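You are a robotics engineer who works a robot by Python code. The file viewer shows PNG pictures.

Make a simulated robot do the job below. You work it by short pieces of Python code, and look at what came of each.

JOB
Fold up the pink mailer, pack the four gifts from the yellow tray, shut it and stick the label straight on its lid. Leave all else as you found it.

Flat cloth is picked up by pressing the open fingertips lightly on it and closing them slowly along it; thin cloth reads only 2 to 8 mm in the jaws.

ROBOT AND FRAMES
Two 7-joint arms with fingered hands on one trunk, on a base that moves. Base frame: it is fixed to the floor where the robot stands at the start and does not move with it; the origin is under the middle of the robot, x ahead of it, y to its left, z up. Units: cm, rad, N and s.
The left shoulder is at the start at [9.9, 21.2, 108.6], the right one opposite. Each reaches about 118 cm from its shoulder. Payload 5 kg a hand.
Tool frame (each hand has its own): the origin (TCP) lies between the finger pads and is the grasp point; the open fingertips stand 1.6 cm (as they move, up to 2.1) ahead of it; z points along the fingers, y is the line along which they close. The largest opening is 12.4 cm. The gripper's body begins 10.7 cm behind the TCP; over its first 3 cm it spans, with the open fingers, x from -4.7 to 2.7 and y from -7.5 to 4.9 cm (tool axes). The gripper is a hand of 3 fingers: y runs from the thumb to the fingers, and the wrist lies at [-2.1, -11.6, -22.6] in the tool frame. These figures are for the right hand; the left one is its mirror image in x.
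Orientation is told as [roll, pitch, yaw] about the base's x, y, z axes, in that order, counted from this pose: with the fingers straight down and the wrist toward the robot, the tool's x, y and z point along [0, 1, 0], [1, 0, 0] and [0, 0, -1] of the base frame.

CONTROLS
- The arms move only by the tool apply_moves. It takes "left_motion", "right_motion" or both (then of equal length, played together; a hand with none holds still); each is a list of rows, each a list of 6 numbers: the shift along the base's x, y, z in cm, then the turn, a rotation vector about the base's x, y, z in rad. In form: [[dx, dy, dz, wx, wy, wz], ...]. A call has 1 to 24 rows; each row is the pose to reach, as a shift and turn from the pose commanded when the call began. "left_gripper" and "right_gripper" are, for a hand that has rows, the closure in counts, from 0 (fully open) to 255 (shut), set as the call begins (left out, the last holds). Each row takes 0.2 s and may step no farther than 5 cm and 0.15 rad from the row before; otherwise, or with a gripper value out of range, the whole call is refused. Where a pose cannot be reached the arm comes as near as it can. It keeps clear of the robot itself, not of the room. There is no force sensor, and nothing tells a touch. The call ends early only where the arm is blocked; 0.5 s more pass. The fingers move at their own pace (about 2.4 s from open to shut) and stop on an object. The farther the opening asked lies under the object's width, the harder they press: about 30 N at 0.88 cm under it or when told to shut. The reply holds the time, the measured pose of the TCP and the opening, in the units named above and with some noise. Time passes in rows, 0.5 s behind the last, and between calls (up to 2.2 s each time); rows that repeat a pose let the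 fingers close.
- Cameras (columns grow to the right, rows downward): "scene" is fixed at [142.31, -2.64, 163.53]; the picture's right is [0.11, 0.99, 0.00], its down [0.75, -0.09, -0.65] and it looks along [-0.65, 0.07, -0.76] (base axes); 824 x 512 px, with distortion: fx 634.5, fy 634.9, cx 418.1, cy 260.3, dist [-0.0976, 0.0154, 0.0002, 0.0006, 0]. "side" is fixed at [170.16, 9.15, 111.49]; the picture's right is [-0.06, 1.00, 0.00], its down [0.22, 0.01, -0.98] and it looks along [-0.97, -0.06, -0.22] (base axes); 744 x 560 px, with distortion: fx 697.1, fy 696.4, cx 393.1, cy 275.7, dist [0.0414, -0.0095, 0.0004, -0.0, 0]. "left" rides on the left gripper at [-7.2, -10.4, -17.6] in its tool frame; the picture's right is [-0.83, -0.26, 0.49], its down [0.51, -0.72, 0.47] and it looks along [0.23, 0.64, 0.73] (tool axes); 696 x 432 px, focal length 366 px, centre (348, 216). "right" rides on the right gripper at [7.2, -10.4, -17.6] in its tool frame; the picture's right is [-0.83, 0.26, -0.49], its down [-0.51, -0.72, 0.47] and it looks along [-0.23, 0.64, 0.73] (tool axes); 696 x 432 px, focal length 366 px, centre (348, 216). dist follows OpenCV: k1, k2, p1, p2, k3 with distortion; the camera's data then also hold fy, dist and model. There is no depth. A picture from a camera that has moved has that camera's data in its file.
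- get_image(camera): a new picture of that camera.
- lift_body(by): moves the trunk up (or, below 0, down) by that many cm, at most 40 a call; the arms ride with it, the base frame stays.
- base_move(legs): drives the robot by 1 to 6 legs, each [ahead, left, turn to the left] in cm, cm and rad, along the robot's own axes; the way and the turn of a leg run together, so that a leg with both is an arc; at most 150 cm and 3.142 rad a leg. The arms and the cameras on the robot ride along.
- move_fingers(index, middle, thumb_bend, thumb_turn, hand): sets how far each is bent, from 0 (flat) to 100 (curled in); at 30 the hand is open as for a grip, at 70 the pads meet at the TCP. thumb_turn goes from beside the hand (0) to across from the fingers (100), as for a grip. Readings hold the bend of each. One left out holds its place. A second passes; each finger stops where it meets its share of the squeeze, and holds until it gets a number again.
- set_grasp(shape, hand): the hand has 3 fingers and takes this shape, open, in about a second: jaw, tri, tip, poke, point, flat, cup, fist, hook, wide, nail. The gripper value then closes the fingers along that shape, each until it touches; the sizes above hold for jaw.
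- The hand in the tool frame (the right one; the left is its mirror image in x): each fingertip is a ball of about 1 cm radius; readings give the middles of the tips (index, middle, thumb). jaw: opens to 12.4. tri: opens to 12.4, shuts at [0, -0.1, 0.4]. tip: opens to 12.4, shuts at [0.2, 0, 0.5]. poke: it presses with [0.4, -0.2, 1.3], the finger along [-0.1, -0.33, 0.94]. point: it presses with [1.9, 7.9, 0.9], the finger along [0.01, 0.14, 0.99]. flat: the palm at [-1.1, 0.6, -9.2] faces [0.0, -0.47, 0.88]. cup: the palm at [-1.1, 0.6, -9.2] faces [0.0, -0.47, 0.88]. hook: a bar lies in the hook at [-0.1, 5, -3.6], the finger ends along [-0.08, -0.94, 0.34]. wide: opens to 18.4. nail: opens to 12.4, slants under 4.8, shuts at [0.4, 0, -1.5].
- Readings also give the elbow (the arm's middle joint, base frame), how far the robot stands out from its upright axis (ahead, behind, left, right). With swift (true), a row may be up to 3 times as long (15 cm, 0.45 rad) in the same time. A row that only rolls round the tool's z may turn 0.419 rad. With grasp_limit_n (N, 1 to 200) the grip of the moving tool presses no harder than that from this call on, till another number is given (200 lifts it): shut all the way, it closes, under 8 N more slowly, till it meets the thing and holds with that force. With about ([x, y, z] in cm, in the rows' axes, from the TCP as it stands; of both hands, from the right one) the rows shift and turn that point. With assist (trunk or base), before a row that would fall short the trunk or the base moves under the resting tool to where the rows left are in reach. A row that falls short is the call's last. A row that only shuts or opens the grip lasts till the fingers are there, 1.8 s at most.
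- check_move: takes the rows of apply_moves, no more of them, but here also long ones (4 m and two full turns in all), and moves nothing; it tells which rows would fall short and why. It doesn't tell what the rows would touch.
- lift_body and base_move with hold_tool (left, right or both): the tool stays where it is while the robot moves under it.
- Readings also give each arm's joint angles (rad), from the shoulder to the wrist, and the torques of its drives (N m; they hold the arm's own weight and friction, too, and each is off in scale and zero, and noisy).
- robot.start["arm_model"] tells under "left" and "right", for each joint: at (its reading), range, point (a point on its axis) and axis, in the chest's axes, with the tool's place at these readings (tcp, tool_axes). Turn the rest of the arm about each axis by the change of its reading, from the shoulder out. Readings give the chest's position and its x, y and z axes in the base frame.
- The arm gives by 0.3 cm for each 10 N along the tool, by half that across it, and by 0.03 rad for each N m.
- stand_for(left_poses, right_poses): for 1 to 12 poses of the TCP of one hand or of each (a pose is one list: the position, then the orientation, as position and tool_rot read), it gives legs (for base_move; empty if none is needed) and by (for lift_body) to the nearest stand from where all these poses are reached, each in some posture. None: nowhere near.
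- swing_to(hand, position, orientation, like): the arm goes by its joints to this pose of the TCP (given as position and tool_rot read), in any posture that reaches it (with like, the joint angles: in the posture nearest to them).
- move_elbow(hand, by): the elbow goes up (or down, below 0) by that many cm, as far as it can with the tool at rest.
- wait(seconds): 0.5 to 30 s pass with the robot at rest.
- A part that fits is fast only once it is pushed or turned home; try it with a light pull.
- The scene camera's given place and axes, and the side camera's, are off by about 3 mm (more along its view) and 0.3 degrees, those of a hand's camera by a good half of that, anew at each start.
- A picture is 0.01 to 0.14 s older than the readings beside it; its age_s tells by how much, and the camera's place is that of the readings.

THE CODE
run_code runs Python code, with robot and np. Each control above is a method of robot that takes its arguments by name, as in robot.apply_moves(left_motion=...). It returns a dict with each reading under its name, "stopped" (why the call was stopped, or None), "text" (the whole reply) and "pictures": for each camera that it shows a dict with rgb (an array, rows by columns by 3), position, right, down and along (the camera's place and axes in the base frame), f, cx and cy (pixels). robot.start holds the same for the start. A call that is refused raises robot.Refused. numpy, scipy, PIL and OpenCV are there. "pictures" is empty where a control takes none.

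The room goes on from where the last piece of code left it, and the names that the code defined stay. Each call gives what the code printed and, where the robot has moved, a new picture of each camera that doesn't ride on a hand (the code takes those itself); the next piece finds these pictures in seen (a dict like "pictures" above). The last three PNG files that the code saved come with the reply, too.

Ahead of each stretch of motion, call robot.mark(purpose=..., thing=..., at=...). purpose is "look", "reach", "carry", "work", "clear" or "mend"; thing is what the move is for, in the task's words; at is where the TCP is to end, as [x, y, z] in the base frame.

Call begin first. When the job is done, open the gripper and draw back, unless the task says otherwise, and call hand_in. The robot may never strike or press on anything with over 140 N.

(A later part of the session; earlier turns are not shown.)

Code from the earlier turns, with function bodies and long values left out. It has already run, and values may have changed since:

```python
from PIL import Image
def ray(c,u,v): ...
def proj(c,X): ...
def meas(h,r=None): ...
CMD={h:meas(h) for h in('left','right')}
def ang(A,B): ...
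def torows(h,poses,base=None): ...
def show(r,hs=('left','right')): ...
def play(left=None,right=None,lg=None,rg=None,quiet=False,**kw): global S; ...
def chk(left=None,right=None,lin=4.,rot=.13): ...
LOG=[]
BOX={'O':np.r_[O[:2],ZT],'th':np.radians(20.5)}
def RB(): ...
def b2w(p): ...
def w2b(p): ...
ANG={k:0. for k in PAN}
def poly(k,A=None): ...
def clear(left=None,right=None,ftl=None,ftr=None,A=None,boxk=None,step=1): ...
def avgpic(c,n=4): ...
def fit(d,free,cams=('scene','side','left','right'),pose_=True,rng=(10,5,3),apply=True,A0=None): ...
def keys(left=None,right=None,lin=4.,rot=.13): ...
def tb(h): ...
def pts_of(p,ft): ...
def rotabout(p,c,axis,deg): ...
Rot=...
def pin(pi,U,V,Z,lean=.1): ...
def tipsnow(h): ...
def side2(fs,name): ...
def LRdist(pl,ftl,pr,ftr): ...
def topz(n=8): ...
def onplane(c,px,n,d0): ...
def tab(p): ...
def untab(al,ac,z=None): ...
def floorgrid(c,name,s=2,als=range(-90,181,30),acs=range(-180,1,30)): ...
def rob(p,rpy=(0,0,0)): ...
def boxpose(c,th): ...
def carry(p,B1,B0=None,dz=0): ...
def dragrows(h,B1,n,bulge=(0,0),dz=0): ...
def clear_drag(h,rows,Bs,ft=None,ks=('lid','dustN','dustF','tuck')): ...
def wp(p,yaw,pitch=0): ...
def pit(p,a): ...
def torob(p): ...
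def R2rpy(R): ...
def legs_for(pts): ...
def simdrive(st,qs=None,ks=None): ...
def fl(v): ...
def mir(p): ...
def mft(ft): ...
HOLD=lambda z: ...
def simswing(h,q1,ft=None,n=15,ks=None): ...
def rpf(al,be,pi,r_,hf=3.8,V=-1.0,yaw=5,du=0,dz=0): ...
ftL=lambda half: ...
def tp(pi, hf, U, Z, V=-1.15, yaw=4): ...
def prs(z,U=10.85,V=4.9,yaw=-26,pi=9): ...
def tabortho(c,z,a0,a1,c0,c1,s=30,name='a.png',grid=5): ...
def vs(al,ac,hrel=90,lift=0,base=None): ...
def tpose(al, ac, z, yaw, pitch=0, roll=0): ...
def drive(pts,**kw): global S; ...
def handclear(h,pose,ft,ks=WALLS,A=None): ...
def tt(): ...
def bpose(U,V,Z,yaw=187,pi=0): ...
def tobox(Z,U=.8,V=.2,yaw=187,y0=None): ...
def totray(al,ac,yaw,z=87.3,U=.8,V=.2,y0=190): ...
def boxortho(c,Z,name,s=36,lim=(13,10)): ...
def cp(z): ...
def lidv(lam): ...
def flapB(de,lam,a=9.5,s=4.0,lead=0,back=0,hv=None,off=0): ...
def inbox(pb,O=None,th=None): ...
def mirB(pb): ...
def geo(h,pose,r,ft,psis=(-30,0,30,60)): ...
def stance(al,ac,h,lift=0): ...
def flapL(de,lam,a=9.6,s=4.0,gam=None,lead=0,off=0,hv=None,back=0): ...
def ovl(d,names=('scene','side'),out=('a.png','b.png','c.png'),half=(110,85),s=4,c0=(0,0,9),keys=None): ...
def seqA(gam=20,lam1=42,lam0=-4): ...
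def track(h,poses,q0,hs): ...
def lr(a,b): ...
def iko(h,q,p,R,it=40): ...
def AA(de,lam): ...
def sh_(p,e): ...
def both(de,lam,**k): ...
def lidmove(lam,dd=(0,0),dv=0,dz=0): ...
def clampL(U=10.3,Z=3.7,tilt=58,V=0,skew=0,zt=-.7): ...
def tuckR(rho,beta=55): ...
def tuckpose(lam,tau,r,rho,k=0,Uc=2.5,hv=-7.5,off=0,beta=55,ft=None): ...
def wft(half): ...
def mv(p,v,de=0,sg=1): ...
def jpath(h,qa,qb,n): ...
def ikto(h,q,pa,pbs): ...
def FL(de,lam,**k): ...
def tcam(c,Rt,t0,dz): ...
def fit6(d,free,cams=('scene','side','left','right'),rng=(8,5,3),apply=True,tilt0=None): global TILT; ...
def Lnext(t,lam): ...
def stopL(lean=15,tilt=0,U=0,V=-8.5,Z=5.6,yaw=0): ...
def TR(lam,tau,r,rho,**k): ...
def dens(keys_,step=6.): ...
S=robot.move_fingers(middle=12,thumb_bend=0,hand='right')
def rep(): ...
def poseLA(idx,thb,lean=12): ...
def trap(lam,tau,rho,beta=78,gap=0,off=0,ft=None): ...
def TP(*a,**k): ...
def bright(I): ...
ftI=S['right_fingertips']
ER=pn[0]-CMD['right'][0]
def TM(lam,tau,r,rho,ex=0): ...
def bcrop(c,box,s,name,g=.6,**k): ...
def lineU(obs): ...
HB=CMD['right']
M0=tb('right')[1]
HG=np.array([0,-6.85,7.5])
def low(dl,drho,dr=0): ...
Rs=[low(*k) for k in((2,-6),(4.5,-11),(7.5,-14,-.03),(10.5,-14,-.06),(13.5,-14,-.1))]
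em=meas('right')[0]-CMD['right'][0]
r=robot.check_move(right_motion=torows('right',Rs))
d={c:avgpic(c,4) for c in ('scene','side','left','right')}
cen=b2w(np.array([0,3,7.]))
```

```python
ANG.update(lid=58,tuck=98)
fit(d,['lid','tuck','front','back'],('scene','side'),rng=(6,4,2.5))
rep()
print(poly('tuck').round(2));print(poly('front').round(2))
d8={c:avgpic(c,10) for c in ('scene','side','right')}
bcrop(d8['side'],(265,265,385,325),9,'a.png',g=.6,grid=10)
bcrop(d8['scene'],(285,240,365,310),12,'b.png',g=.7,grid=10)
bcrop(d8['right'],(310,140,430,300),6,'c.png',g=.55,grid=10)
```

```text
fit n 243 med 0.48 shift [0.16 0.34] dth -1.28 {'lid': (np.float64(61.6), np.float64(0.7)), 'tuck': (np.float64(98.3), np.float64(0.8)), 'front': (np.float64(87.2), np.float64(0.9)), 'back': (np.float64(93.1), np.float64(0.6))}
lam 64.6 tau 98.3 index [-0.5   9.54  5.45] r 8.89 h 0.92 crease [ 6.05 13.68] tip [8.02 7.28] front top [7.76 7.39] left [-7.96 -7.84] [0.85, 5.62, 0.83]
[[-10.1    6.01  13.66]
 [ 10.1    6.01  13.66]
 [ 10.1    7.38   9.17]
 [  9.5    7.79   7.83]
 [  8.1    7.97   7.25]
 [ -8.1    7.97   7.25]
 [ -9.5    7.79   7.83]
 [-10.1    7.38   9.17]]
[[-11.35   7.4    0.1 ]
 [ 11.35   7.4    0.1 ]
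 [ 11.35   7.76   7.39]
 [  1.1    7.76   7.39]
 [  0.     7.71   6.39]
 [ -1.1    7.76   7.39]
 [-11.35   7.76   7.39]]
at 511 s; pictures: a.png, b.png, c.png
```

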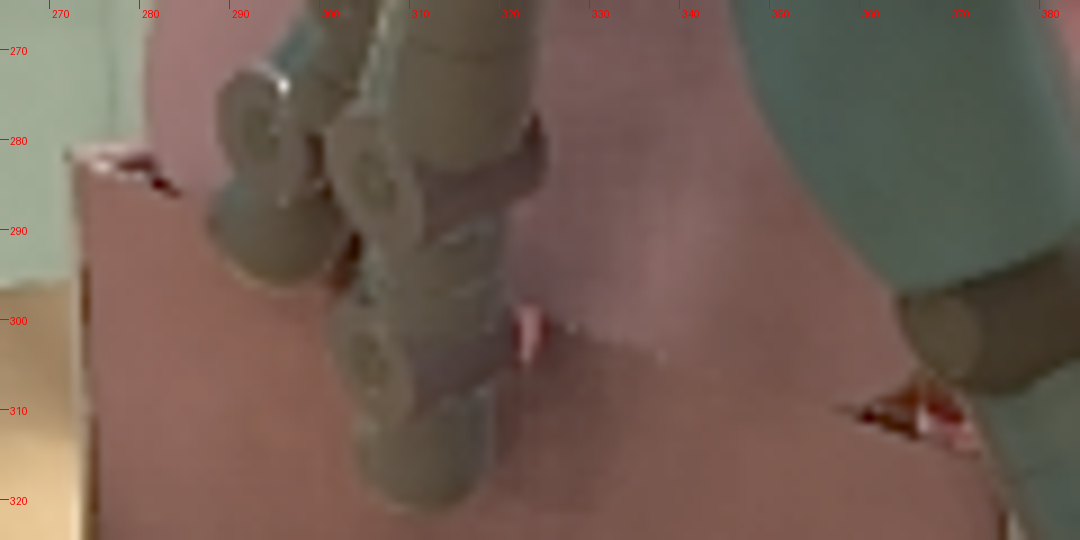

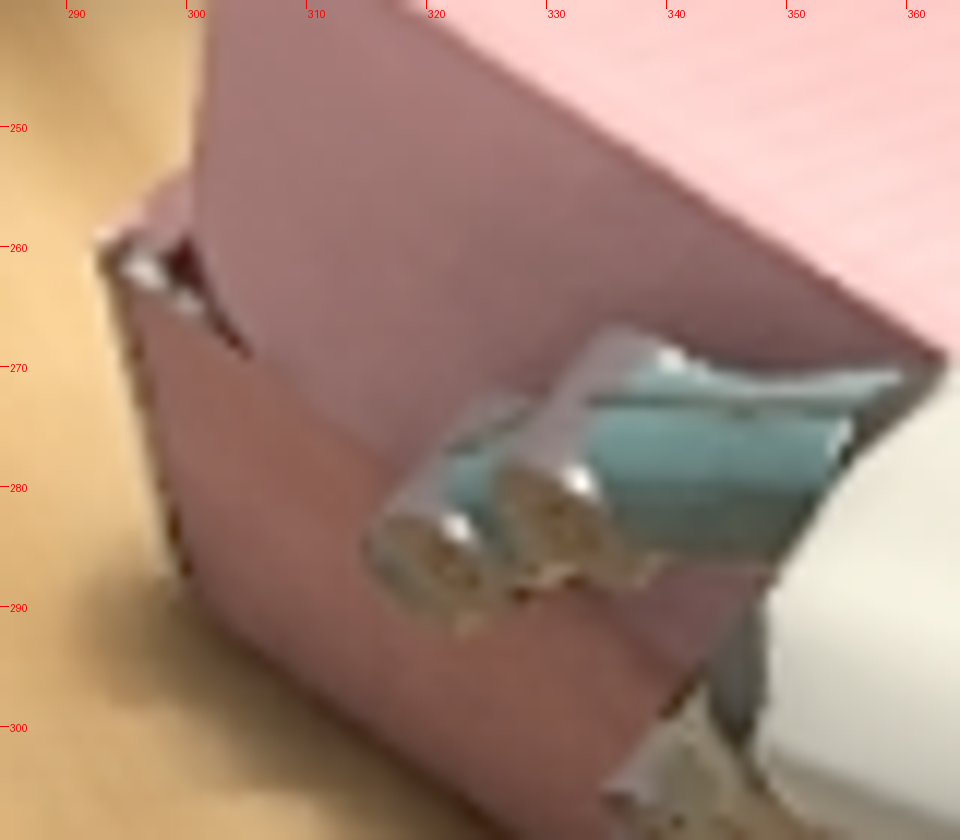

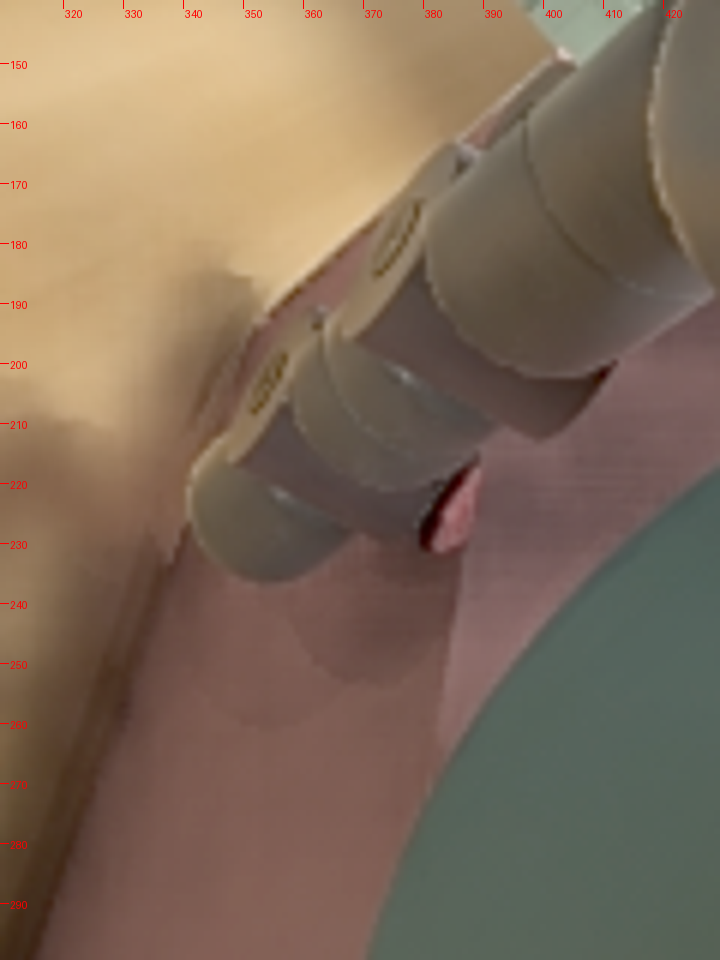

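```python
print(poly('lid').round(2));print(tb('right'),tb('left'))
mp,mR=meas('right');print('cmd-meas',(CMD['right'][0]-mp).round(2),ang(CMD['right'][1],mR))
def boxp(p): return w2b(p[0]),RB().T@p[1]
for nm,p in(('HB',HB),('CMD',CMD['right'])):
    q=boxp(p);print(nm,[(q[0]+q[1]@np.array(f)).round(2) for f in ftI])
for a in [(58,72,87),(54,85,96),(52,97,106),(52,105,114),(52,105,120),(55,105,120)]:
    print(a,trap(*a)[1:])
```

```text
[[-10.55  -7.01   7.49]
 [ 10.55  -7.01   7.49]
 [ 10.55   6.05  13.68]
 [-10.55   6.05  13.68]]
[[ -0.5    9.54   5.45]
 [  4.1    8.81   7.77]
 [-15.53   7.18   3.86]] [[ -0.88  -7.96   5.74]
 [ -0.79 -10.34   5.27]
 [  9.65  -7.84   6.11]]
cmd-meas [-0.08  0.08  0.22] 0.009087884241583204
HB [array([-0.46,  7.74,  8.62]), array([ 4.43,  6.57, 11.98]), array([-15.5 ,   5.1 ,   7.65])]
CMD [array([-0.5 ,  9.45,  5.65]), array([4.41, 7.51, 8.6 ]), array([-15.54,   7.12,   4.15])]
(58, 72, 87) (-0.37, 3.48)
(54, 85, 96) (-0.37, 3.48)
(52, 97, 106) (-0.37, 3.48)
(52, 105, 114) (-0.37, 3.48)
(52, 105, 120) (0.05, 3.86)
(55, 105, 120) (-0.15, 3.68)
at 511 s; pictures: none, as the robot has not moved
```

```python
for L_ in LOG[-14:]:
    s_=L_['S'];p_=boxp(meas('right',s_));R_=p_[1];rho=np.degrees(np.arctan2(R_[1,0],R_[2,0]))
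    print(round(s_.get('time',s_.get('time_s',0)),1),s_['right_fingertips'],'rho %.0f'%rho,[(p_[0]+R_@np.array(f)).round(1).tolist() for f in s_['right_fingertips'][:2]])
print([k for k in S.keys()]);print(S['text'][:2500])
```

```text
428.4 [[0.86, 2.6, 0.55], [-1.58, 2.56, 0.48], [0.0, -2.69, 0.29]] rho 71 [[-7.9, -5.9, 31.2], [-7.5, -8.2, 30.5]]
431.8 [[0.89, 7.09, 0.45], [-1.55, 7.15, 0.53], [-0.05, -7.27, 0.18]] rho 71 [[1.7, -4.2, 27.7], [2.3, -6.4, 26.9]]
437.5 [[0.89, 7.09, 0.45], [-1.55, 7.15, 0.53], [-0.05, -7.27, 0.18]] rho 71 [[1.3, -2.7, 27.2], [1.9, -4.9, 26.3]]
441.9 [[0.78, 7.06, 0.34], [-1.55, 7.15, 0.53], [-0.05, -7.27, 0.18]] rho 71 [[0.8, -1.9, 27.0], [1.5, -4.0, 26.1]]
445.5 [[0.78, 7.06, 0.34], [-1.55, 7.15, 0.53], [-0.05, -7.27, 0.18]] rho 82 [[0.4, 2.3, 25.4], [0.9, 0.1, 24.9]]
449.1 [[0.78, 7.06, 0.34], [-1.55, 7.15, 0.53], [-0.05, -7.27, 0.18]] rho 92 [[-0.8, 7.4, 23.1], [-0.5, 5.1, 23.1]]
450.9 [[0.95, 7.11, 0.36], [-1.55, 7.15, 0.53], [-0.05, -7.27, 0.18]] rho 92 [[-0.8, 7.5, 23.1], [-0.5, 5.0, 23.1]]
461.0 [[0.76, 5.85, 0.66], [-1.55, 7.15, 0.53], [0.09, -7.22, 0.13]] rho 92 [[-1.8, 7.2, 22.4], [-0.5, 5.0, 23.1]]
464.7 [[0.88, 6.24, 0.51], [-1.55, 7.15, 0.53], [0.09, -7.22, 0.13]] rho 92 [[-1.5, 7.3, 22.6], [-0.5, 5.0, 23.0]]
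464.7 [[0.88, 6.24, 0.51], [-1.55, 7.15, 0.53], [0.09, -7.22, 0.13]] rho 92 [[-1.5, 7.3, 22.6], [-0.5, 5.0, 23.0]]
481.4 [[0.85, 6.21, 0.64], [-1.55, 7.15, 0.53], [0.09, -7.22, 0.13]] rho 92 [[-1.5, 7.2, 22.5], [-0.5, 4.8, 23.1]]
488.0 [[0.83, 6.09, 0.61], [-1.55, 7.15, 0.53], [0.09, -7.22, 0.13]] rho 141 [[-1.7, 12.6, 15.3], [-0.7, 11.5, 17.5]]
491.5 [[0.8, 5.72, 0.76], [-1.5, 10.81, -0.67], [-0.18, -9.56, -0.81]] rho 141 [[-2.0, 12.4, 15.1], [2.2, 13.5, 19.0]]
493.6 [[0.84, 5.87, 0.71], [-1.45, 10.83, -0.78], [-0.3, -9.54, -0.85]] rho 130 [[-1.5, 14.5, 6.2], [2.6, 14.9, 10.1]]
['stopped', 'text', 'time', 'left_position', 'left_tool_rot', 'left_gripper_width', 'left_shape', 'left_bend', 'left_fingertips', 'left_joint angles', 'left_joint torques', 'left_elbow', 'right_position', 'right_tool_rot', 'right_gripper_width', 'right_shape', 'right_bend', 'right_fingertips', 'right_joint angles', 'right_joint torques', 'right_elbow', "right joints allow a turn about the tool's z of", 'trunk travel left (down, up)', 'robot x, y, heading', 'stands out', 'chest position', 'chest axes', 'pictures']
time: 510.6
left_position: [70.12, 3.14, 88.43]
left_tool_rot: [-0.212, 0.049, 0.863]
left_gripper_width: 8.61
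left_shape: wide
left_bend: [43.0, 42.0, 42.0, 100.0]
left_fingertips: [[-0.82, 5.12, 0.52], [1.6, 5.3, 0.48], [0.2, -5.37, 0.45]]
left_joint angles: [1.97, 0.721, -1.679, 1.147, 2.213, -1.269, -1.1]
left_joint torques: [42.22, 2.86, 18.61, -3.23, 1.73, -0.33, 0.67]
left_elbow: [74.73, -40.59, 118.6]
right_position: [89.05, -1.83, 87.22]
right_tool_rot: [-0.141, -0.224, -2.29]
right_gripper_width: 13.84
right_shape: fingers
right_bend: [38.0, 14.0, 0.0, 99.0]
right_fingertips: [[0.85, 5.62, 0.83], [-0.48, 10.53, -0.25], [-0.3, -9.54, -0.85]]
right_joint angles: [1.691, 0.555, -1.435, 1.803, 1.604, -0.757, -0.646]
right_joint torques: [38.15, 0.74, 23.22, 8.25, 0.23, 0.96, 0.31]
right_elbow: [142.75, 23.66, 107.37]
right joints allow a turn about the tool's z of: [2.269, -2.793]
trunk travel left (down, up): [-42.0, 14.3]
robot x, y, heading: [142.4, -40.56, 2.312]
stands out: [92.2, 26.3, 58.1, 51.2]
chest position: [138.51, -36.56, 123.49]
chest axes: [[-0.5927, 0.652, -0.4729], [-0.74, -0.6726, 0.0], [-0.3181, 0.3499, 0.8811]]
at 511 s; pictures: none, as the robot has not moved
```

```python
print(M0,HG,ER)
HV=-7.0;ER0=ER.copy()
ftI=[[0.87,5.62,0.8],[-1.5,10.81,-0.67],[-0.3,-9.54,-0.85]]
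ft12=[[0.9,10.7,-0.75],[-1.5,10.81,-0.67],[-0.3,-9.54,-0.85]]
ER=np.array([0,0,.15]);UC=-.3
for dl in (43,37,30,25,20): print(dl,trap(55,100,155-dl)[1:])
for rho in (112,125,140,150):
    p=TM(64,108,4.5,rho);print('rho',rho);chk(right=[p])
    A=dict(ANG);A.update(lid=61,tuck=108)
    clear(right=[p],ftr=ft12,A=A,boxk=['front','outF','outN','lid','tuck'])
```

```text
[ 5.14  6.93 12.76] [ 0.   -6.85  7.5 ] [ 0.36 -0.27  0.1 ]
43 (-0.17, 3.83)
37 (0.19, 4.17)
30 (0.54, 4.48)
25 (0.75, 4.67)
20 (0.94, 4.82)
rho 112
2 rows: every row is in reach
right fingertips at the last pose, as now bent (base frame): [[85.3, -6.1, 88.1], [81.7, -8.9, 90.6], [95.3, 5.5, 87.1]]
right q [ 1.72  0.59 -1.5   1.95  1.17 -0.65 -0.37] elbow [144.21  24.06 108.65]
{'r:table': (4.1, 'thumb', 0), 'r:front': (0.9, 'middle', 0), 'r:outF': (6.7, 'middle', 0), 'r:outN': (2.9, 'thumb', 0), 'r:lid': (2.0, 'middle', 0), 'r:tuck': (-0.0, 'middle', 0), 'L-R': (14.9, 'thumb', 'middle', 0)}
rho 125
4 rows: every row is in reach
right fingertips at the last pose, as now bent (base frame): [[84.8, -5.5, 88.0], [81.5, -8.8, 90.4], [94.6, 6.2, 87.3]]
right q [ 1.65  0.61 -1.47  2.02  0.82 -0.63 -0.29] elbow [145.64  23.45 106.1 ]
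{'r:table': (4.3, 'thumb', 0), 'r:front': (0.9, 'index', 0), 'r:outF': (6.7, 'middle', 0), 'r:outN': (2.9, 'thumb', 0), 'r:lid': (2.7, 'middle', 0), 'r:tuck': (-0.0, 'middle', 0), 'L-R': (14.9, 'thumb', 'middle', 0)}
rho 140
6 rows: every row is in reach
right fingertips at the last pose, as now bent (base frame): [[84.2, -4.9, 87.9], [81.4, -8.6, 90.3], [94.0, 6.9, 87.8]]
right q [ 1.51  0.62 -1.41  2.07  0.45 -0.63 -0.28] elbow [147.53  21.74 101.49]
{'r:table': (4.8, 'thumb', 0), 'r:front': (0.4, 'index', 0), 'r:outF': (6.7, 'middle', 0), 'r:outN': (2.9, 'thumb', 0), 'r:lid': (3.4, 'middle', 0), 'r:tuck': (-0.0, 'middle', 0), 'L-R': (14.9, 'thumb', 'middle', 0)}
rho 150
7 rows: every row is in reach
right fingertips at the last pose, as now bent (base frame): [[83.8, -4.5, 88.1], [81.2, -8.4, 90.3], [93.6, 7.3, 88.3]]
right q [ 1.41  0.61 -1.36  2.09  0.23 -0.61 -0.31] elbow [148.89  20.1   98.16]
{'r:table': (5.3, 'thumb', 0), 'r:front': (0.1, 'index', 0), 'r:outF': (6.7, 'middle', 0), 'r:outN': (2.9, 'thumb', 0), 'r:lid': (3.6, 'middle', 0), 'r:tuck': (-0.0, 'middle', 0), 'L-R': (14.9, 'thumb', 'middle', 0)}
at 511 s; pictures: scene, side
```

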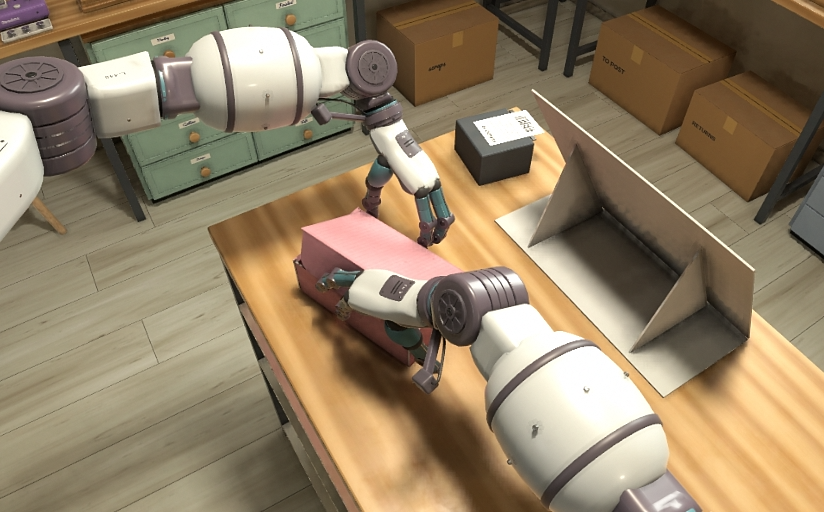

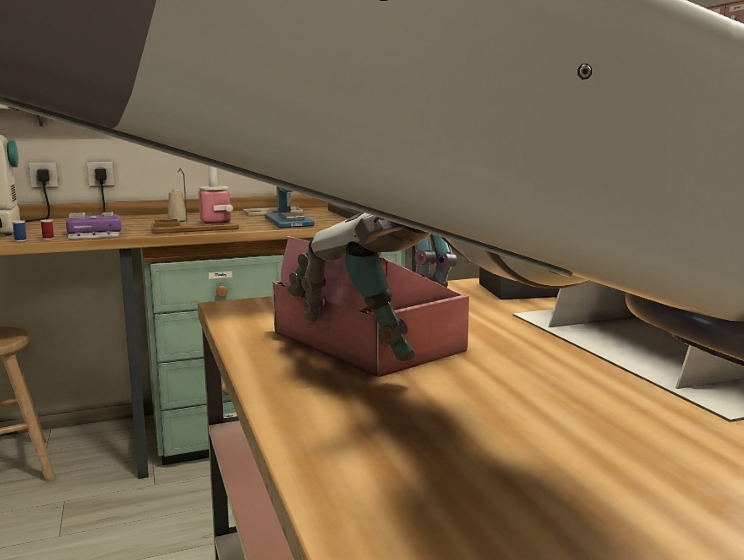

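```python
ks=[TM(64.6,88,6.0,98),TM(64.6,74,5.9,99),TM(64,70,5.2,100),TP(63.5,70,100),TP(61,76,103),TP(58,83,107),TP(56,90,112),TP(55,96,117),TP(55,101,122,gap=.1,off=-.2),TP(55,105,126,gap=.2,off=-.45)]
rows=keys(right=ks,lin=1.3,rot=.07)['right']
for p in rows:
    q=boxp(p);print([(q[0]+q[1]@np.array(f)).round(2).tolist() for f in ftI[:2]])
r=robot.check_move(right_motion=torows('right',rows));print(r['text'][:200])
clear(right=rows,ftr=ftI,boxk=['front','outF','outN'])
if r['text'].startswith('every row'):
    robot.mark(purpose='mend',thing='tuck flap of the pink mailer',at=rows[-1][0].tolist())
    play(right=rows)
    d={c:avgpic(c,4) for c in ('scene','side','right')};d['S']=S;LOG.append(d)
    ANG.update(lid=52,tuck=104)
    fit(d,['lid','tuck','back'],('scene','side'),rng=(8,5,2.5));rep()
    print(S['right_fingertips'],tb('right'))
    ovl(d,('scene','side'),keys=['lid','tuck','front','outN'],c0=(0,3,9))
```

```text
[[-0.4, 10.54, 5.74], [4.42, 8.69, 8.58]]
[[-0.3, 11.65, 5.82], [4.47, 9.66, 8.64]]
[[-0.3, 12.13, 6.35], [4.47, 10.16, 9.19]]
[[-0.3, 12.61, 6.89], [4.47, 10.66, 9.74]]
[[-0.3, 12.27, 7.86], [4.47, 10.38, 10.75]]
[[-0.3, 11.62, 8.63], [4.47, 9.72, 11.52]]
[[-0.3, 11.01, 8.87], [4.47, 9.27, 11.86]]
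[[-0.3, 10.23, 9.16], [4.47, 8.7, 12.26]]
[[-0.3, 9.83, 9.16], [4.47, 8.44, 12.33]]
[[-0.3, 9.43, 9.16], [4.47, 8.18, 12.39]]
[[-0.3, 9.08, 9.08], [4.47, 7.97, 12.36]]
[[-0.3, 8.73, 9.0], [4.47, 7.76, 12.32]]
[[-0.3, 8.4, 8.69], [4.47, 7.57, 12.05]]
[[-0.3, 8.06, 8.37], [4.47, 7.38, 11.76]]
[[-0.3, 7.41, 7.8], [4.47, 6.97, 11.23]]
every row is in reach
right fingertips at the last pose, as now bent (base frame): [[84.3, -5.1, 89.8], [81.1, -8.3, 92.3], [94.2, 6.7, 89.3]]
right q [ 1.67  0.61 -1.46  2.02  0.84 -0.65 -0.3 ] elbow [145.4   23.73 106.99]
{'r:table': (3.3, 'thumb', 0), 'r:front': (-0.1, 'index', 14), 'r:outF': (6.7, 'middle', 0), 'r:outN': (2.9, 'thumb', 12), 'L-R': (14.0, 'index', 'index', 14)}
right [87.89 -0.5  89.92] [-0.63 -0.17 -2.26] err [ 0.16  0.11 -0.18] 0.007 w 13.84 [38.0, 11.0, 0.0, 99.0] elb [145.56, 23.88, 107.02]
fit n 249 med 0.68 shift [0.19 0.21] dth 0.55 {'lid': (np.float64(44.6), np.float64(0.7)), 'tuck': (np.float64(108.4), np.float64(2.3)), 'back': (np.float64(94.3), np.float64(0.5))}
lam 48.9 tau 108.4 index [-0.61  7.22  7.64] r 9.83 h -0.67 crease [ 4.06 16.97] tip [ 6.64 10.79] front top [7.76 7.39] left [-8.04 -7.75] [0.85, 5.62, 0.83]
[[0.85, 5.62, 0.83], [-1.56, 11.11, -0.75], [-0.3, -9.54, -0.85]] [[ -0.61   7.22   7.64]
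 [  4.41   6.79  11.25]
 [-15.8    5.51   7.02]]
at 514 s; pictures: scene, side, a.png, b.png
```

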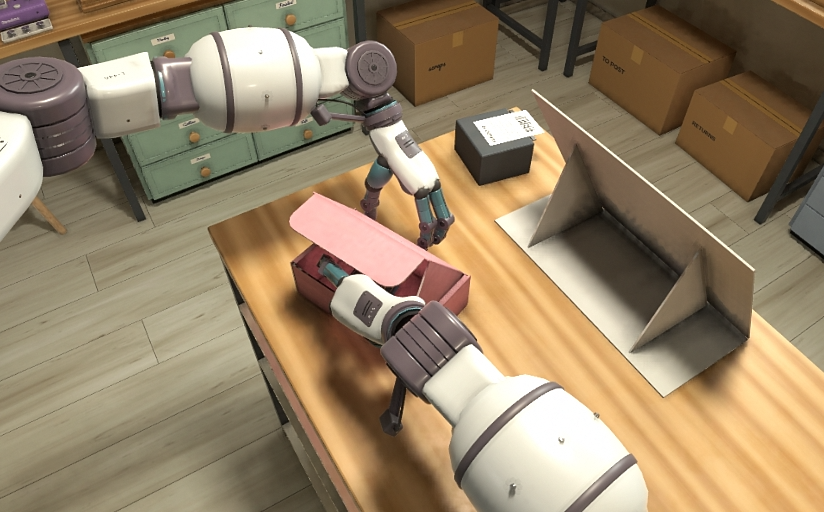

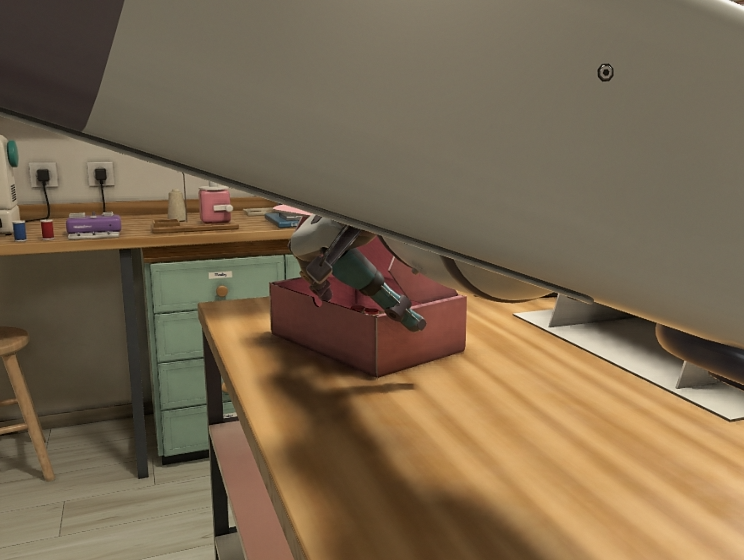

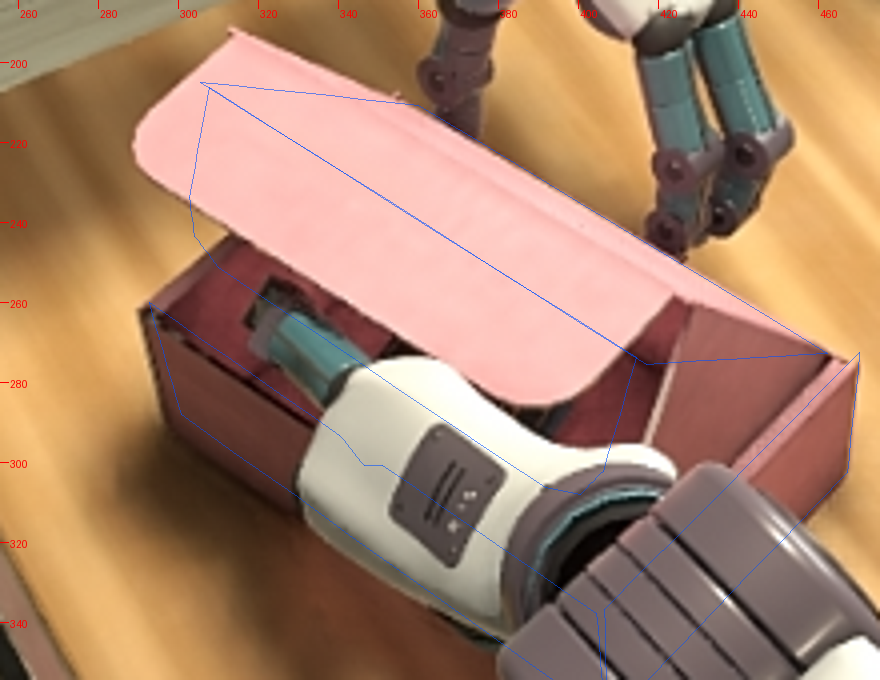

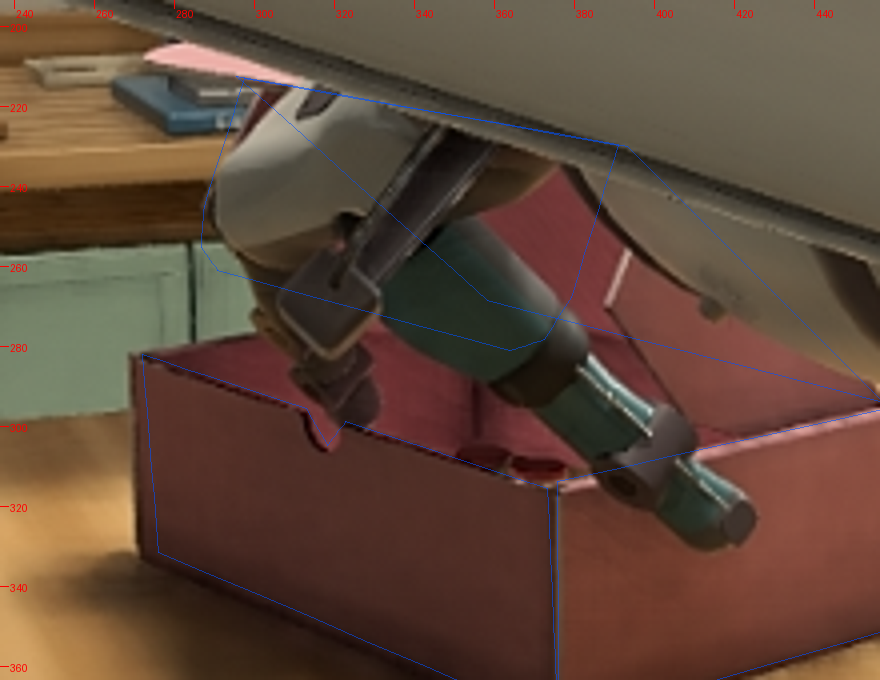

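```python
d={c:avgpic(c,6) for c in ('scene','side','right','left')};d['S']=S;LOG.append(d)
ANG.update(lid=35,tuck=52,back=92)
BOX['O']=BOX['O']-RB()@np.array([.19,.21,0])
fit(d,['lid','tuck','back','front'],('scene','side','right','left'),rng=(9,5,3,2));rep()
ovl(d,('scene',),keys=['lid','tuck','front','outN','dustN','dustF'],c0=(0,3,9))
bcrop(d['right'],(150,0,696,432),2,'b.png',g=.6,grid=50)
bcrop(d['left'],(0,0,696,432),1.7,'c.png',g=.7,grid=50)
print(poly('dustF').round(1),poly('dustN').round(1))
```

```text
fit n 708 med 0.49 shift [-0.04  0.56] dth 1.11 {'lid': (np.float64(37.6), np.float64(0.2)), 'tuck': (np.float64(57.6), np.float64(0.9)), 'back': (np.float64(91.7), np.float64(0.2)), 'front': (np.float64(90.8), np.float64(0.3))}
lam 39.3 tau 57.6 index [-0.25  6.87  7.64] r 6.20 h -10.37 crease [ 1.97 18.68] tip [ 8.62 17.87] front top [7.29 7.4 ] left [-8.37 -8.29] [0.85, 5.62, 0.83]
[[10.5 -7.   7.7]
 [10.6 -5.7  7. ]
 [10.6 -4.2  6.8]
 [10.6 -1.8  7.1]
 [10.7  1.7  8.4]
 [10.7  5.  12.4]
 [10.5  1.5 18.1]] [[-10.5  -7.    7.7]
 [-10.6  -5.7   7. ]
 [-10.6  -4.2   6.8]
 [-10.6  -1.8   7.1]
 [-10.7   1.7   8.4]
 [-10.7   5.   12.4]
 [-10.5   1.5  18.1]]
at 514 s; pictures: a.png, b.png, c.png
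```

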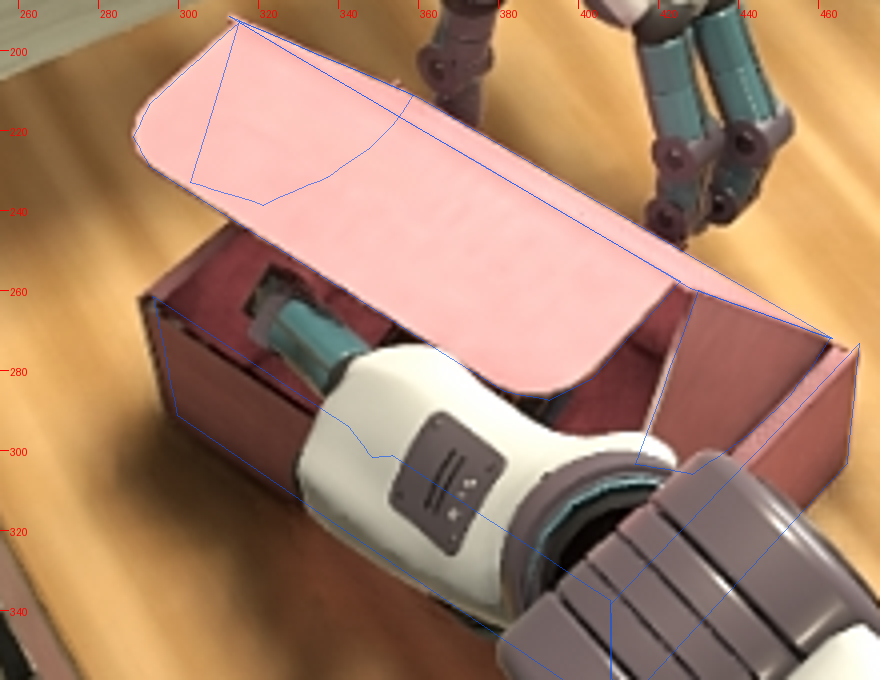

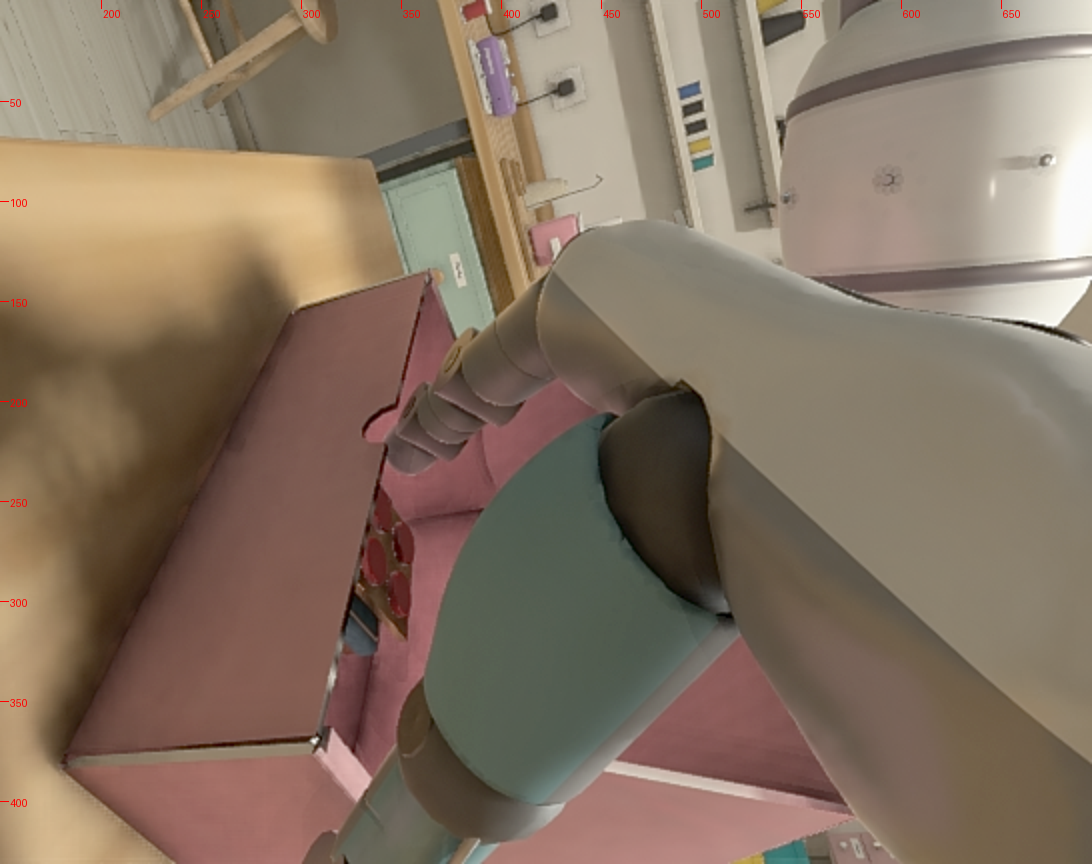

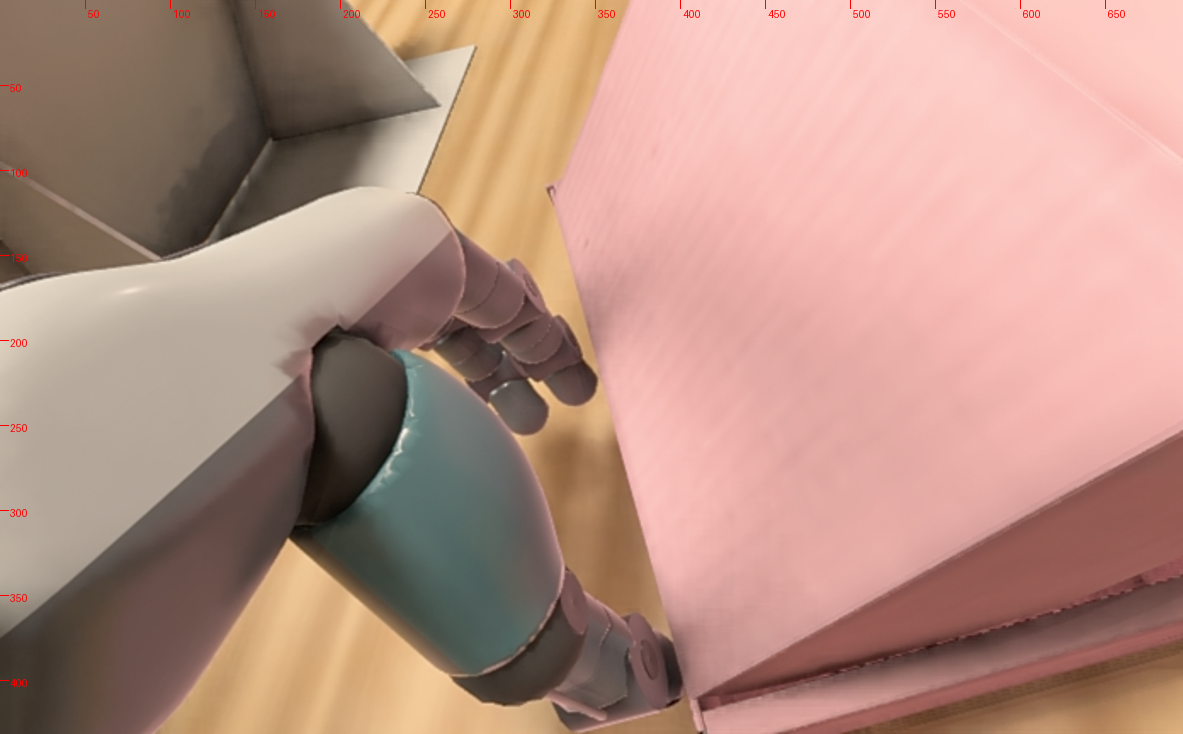

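```python
HV=float(poly('lid')[0][1]);print(HV)
ft0=[[0.9,12.1,-2.8],[-1.5,13.1,-2.4],[-0.3,-9.54,-0.85]]
def TF(lam,tau,r,rho,ex=0,U=1.5,beta=90,ft=None):
    return sh_(inbox(tuckpose(lam,tau,r,rho,k=1,Uc=U,hv=HV,off=-.02-ex,beta=beta,ft=ft or ft0)),ER)
c0=CMD['right'];mv=lambda p,v:(p[0]+RB()@np.array(v,float),p[1])
hov=TF(39.3,57.6,5,104,ex=-3.2)
k1=mv(c0,(0,2.5,1.0));k2=mv(rotabout(c0,(0,7,8),(1,0,0),4),(0,6,4));k3=mv(TF(39.3,57.6,5,114),(-1,7.5,-1.5));k4=mv(TF(39.3,57.6,5,108),(0,4,3))
rows=keys(right=[k1,k2,k3,k4,hov],lin=3.5,rot=.1)['right']
print(len(rows));r=robot.check_move(right_motion=torows('right',rows));print(r['text'][:200])
clear(right=rows,ftr=S['right_fingertips'],boxk=['front','outF','outN','tuck','lid','dustN'])
for p in rows:
    q=boxp(p);print([(q[0]+q[1]@np.array(f)).round(1).tolist() for f in S['right_fingertips']])
clear(right=[hov],ftr=ft0,boxk=['tuck','lid'])
fold=[TF(39.3,57.6,5,104),TF(48,60,5,110),TF(56,66,4.9,123),TF(57,80,4.8,138),TF(57,95,4.7,146),TF(58,108,4.55,148),TF(67.5,106,4.55,148)]
chk(right=[hov]+fold)
A=dict(ANG);A.update(lid=66,tuck=106);clear(right=[fold[-1]],ftr=ft0,A=A,boxk=['front','outN','tuck','lid'])
```

```text
-7.182403867318843
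9
every row is in reach
right fingertips at the last pose, as now bent (base frame): [[90.0, -2.3, 100.3], [84.7, -4.8, 102.4], [100.3, 8.9, 102.2]]
right q [ 1.92  0.62 -1.37  1.97  1.48 -1.04 -0.35] elbow [143.94  25.83 117.38]
{'r:table': (7.2, 'thumb', 0), 'r:front': (1.7, 'index', 0), 'r:outF': (7.5, 'middle', 0), 'r:outN': (2.8, 'thumb', 0), 'r:tuck': (-0.4, 'index', 8), 'r:lid': (4.3, 'middle', 8), 'r:dustN': (5.7, 'thumb', 0), 'L-R': (15.5, 'palm', 'middle', 8)}
[[-0.1, 9.3, 8.8], [5.0, 8.8, 12.4], [-15.3, 7.9, 8.2]]
[[-0.1, 11.1, 10.3], [5.0, 10.4, 13.9], [-15.3, 9.7, 9.7]]
[[-0.1, 12.8, 11.8], [5.0, 12.1, 15.3], [-15.3, 11.5, 11.1]]
[[-2.3, 13.7, 12.3], [2.9, 12.6, 15.5], [-17.6, 12.7, 12.6]]
[[-4.6, 14.5, 12.9], [0.7, 13.2, 15.7], [-19.9, 13.8, 14.0]]
[[-7.0, 15.3, 13.4], [-1.5, 13.8, 15.8], [-22.1, 15.0, 15.4]]
[[-6.5, 13.8, 15.7], [-1.0, 12.1, 18.1], [-21.6, 13.3, 17.7]]
[[-6.0, 12.3, 18.0], [-0.5, 10.4, 20.3], [-21.1, 11.7, 20.0]]
[[-6.0, 8.9, 18.3], [-0.5, 6.9, 20.4], [-21.1, 8.2, 20.2]]
right q [ 1.99  0.63 -1.45  1.97  1.52 -0.98 -0.35] elbow [144.15  26.07 119.82]
{'r:tuck': (3.0, 'middle', 0), 'r:lid': (5.4, 'middle', 0), 'L-R': (15.0, 'fore', 'middle', 0)}
11 rows: every row is in reach
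right fingertips at the last pose, as now bent (base frame): [[88.0, -0.4, 86.8], [84.1, -4.3, 89.6], [99.4, 9.8, 88.6]]
right q [ 1.47  0.68 -1.42  2.18  0.18 -0.82 -0.2 ] elbow [150.9   21.65 100.59]
{'r:table': (5.6, 'thumb', 0), 'r:front': (0.1, 'middle', 0), 'r:outN': (7.5, 'index', 0), 'r:tuck': (-0.1, 'middle', 0), 'r:lid': (3.5, 'middle', 0), 'L-R': (15.0, 'index', 'middle', 0)}
at 514 s; pictures: scene, side
```

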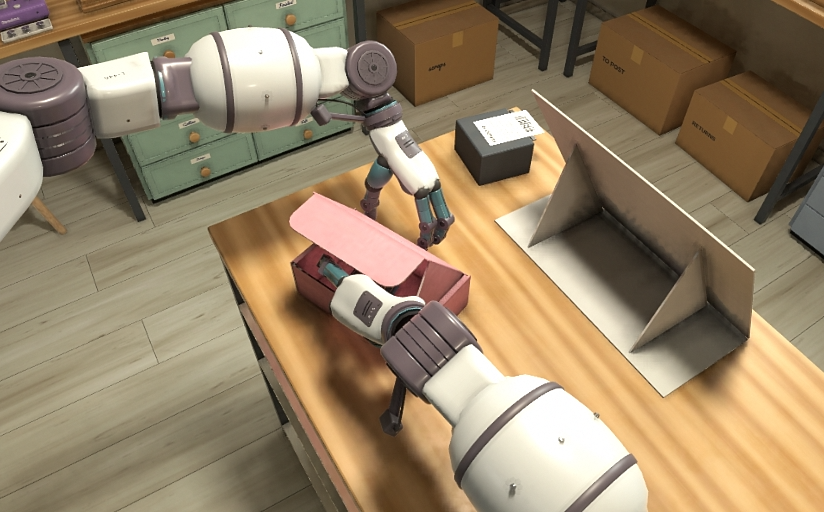

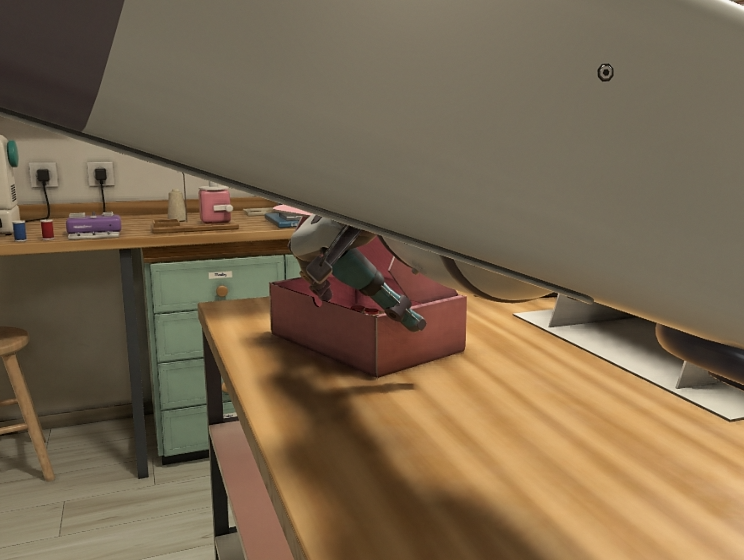

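```python
robot.mark(purpose='mend',thing='tuck flap of the pink mailer',at=rows[7][0].tolist())
play(right=rows[:8])
S=robot.move_fingers(index=0,middle=0,hand='right');show(S,['right']);print(S['right_fingertips'])
d={c:avgpic(c,6) for c in ('scene','side','right','left')};d['S']=S;LOG.append(d)
fit(d,['lid','tuck','back','front'],('scene','side','right','left'),rng=(4,2.5,2));rep()
print(tipsnow('right'))
ovl(d,('scene','side','right'),keys=['lid','tuck','front','outN','dustN'],c0=(0,3,9))
```

```text
right [ 95.81  -0.45 101.14] [-0.31  0.   -2.36] err [-0.02  0.   -0.03] 0.004 w 13.84 [38.0, 12.0, 0.0, 99.0] elb [145.75, 25.98, 116.88]
right [ 95.79  -0.41 101.19] [-0.31 -0.   -2.36] err [-0.04  0.04  0.02] 0.004 w 16.58 [23.0, 0.0, 3.0, 99.0] elb [145.75, 25.98, 116.88]
[[1.22, 8.47, -0.09], [-1.52, 13.08, -2.45], [-0.22, -9.66, -0.99]]
fit n 894 med 0.50 shift [-0.    0.13] dth 0.17 {'lid': (np.float64(38.4), np.float64(0.3)), 'tuck': (np.float64(56.9), np.float64(0.4)), 'back': (np.float64(90.8), np.float64(0.3)), 'front': (np.float64(91.2), np.float64(0.4))}
lam 39.1 tau 56.9 index [-3.09 12.7  18.83] r 10.81 h 1.26 crease [ 1.81 18.71] tip [ 8.48 18.01] front top [7.25 7.4 ] left [-8.59 -8.51] [1.22, 8.47, -0.09]
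[[ -3.23  12.8   18.7 ]
 [  1.43  10.95  21.7 ]
 [-21.33  11.71  20.  ]]
at 517 s; pictures: scene, side, a.png, b.png, c.png
```

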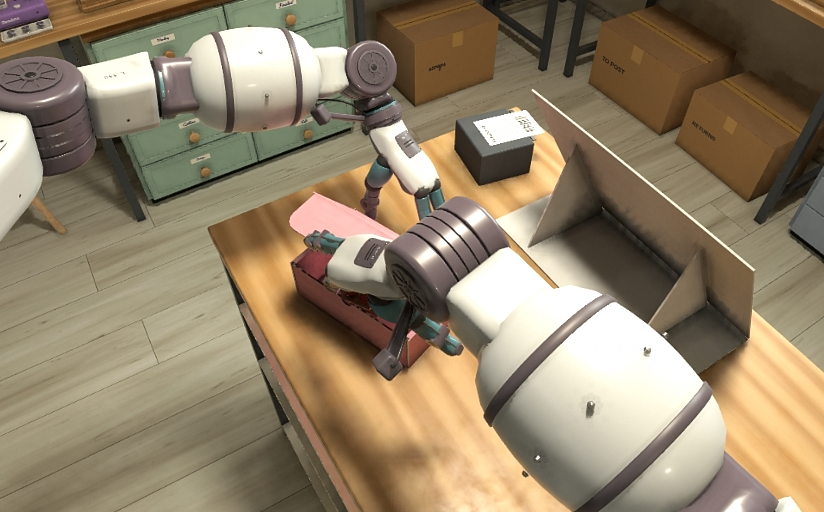

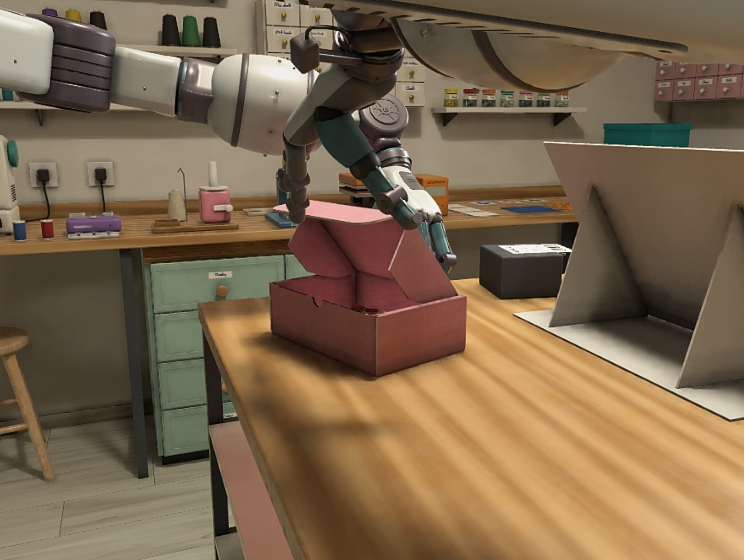

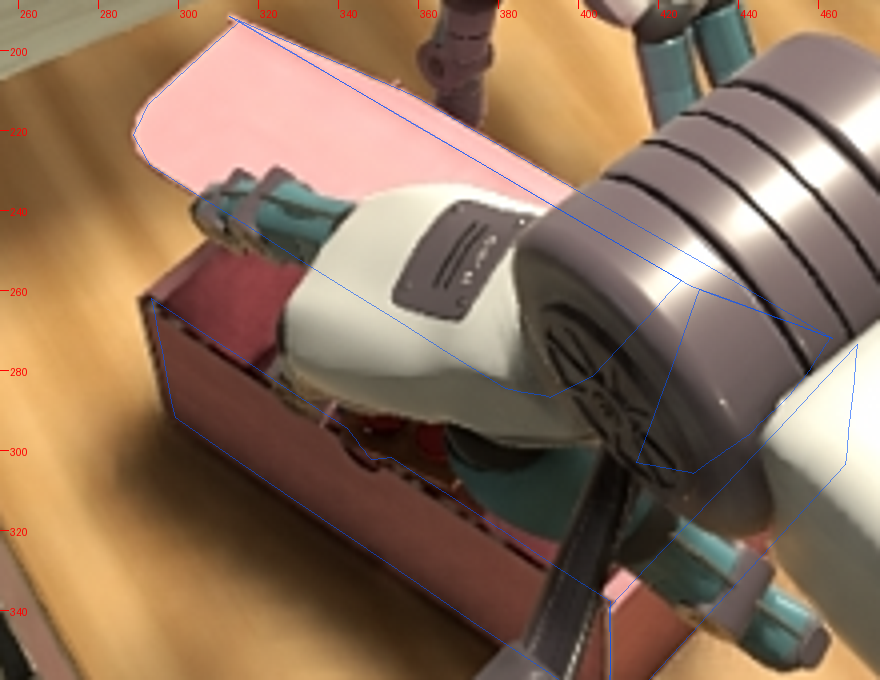

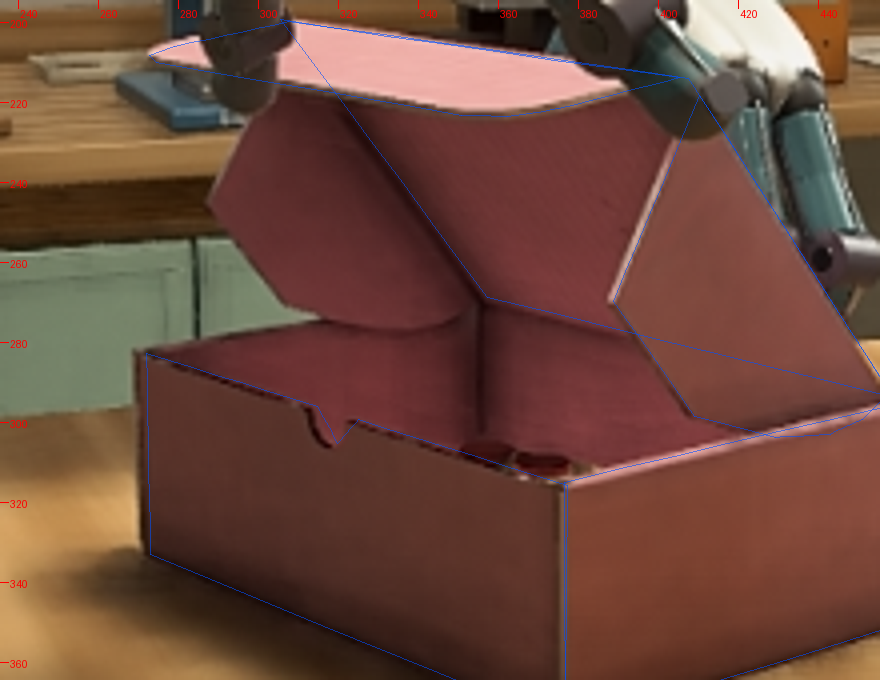

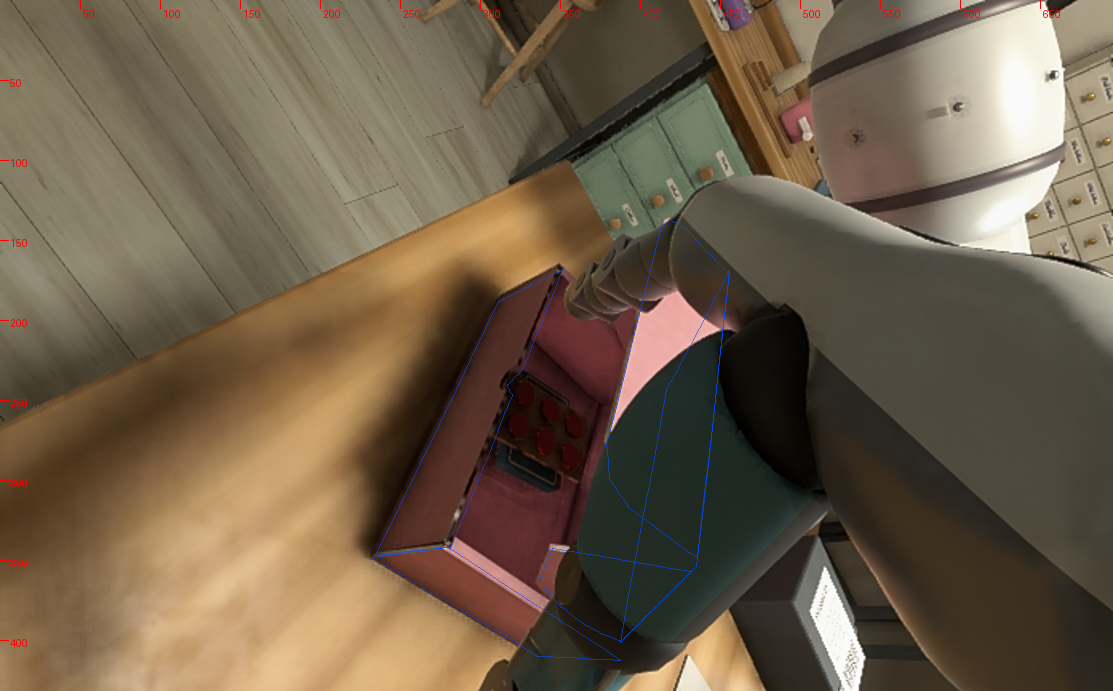

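```python
tn=tipsnow('right');q=boxp(meas('right'));print(tn,((tn-q[0])@q[1]).round(2))
```

```text
[[ -3.23  12.8   18.7 ]
 [  1.43  10.95  21.7 ]
 [-21.33  11.71  20.  ]] [[ 1.35  8.32  0.  ]
 [-1.31 13.   -2.28]
 [-0.17 -9.77 -0.93]]
at 517 s; pictures: scene, side
```

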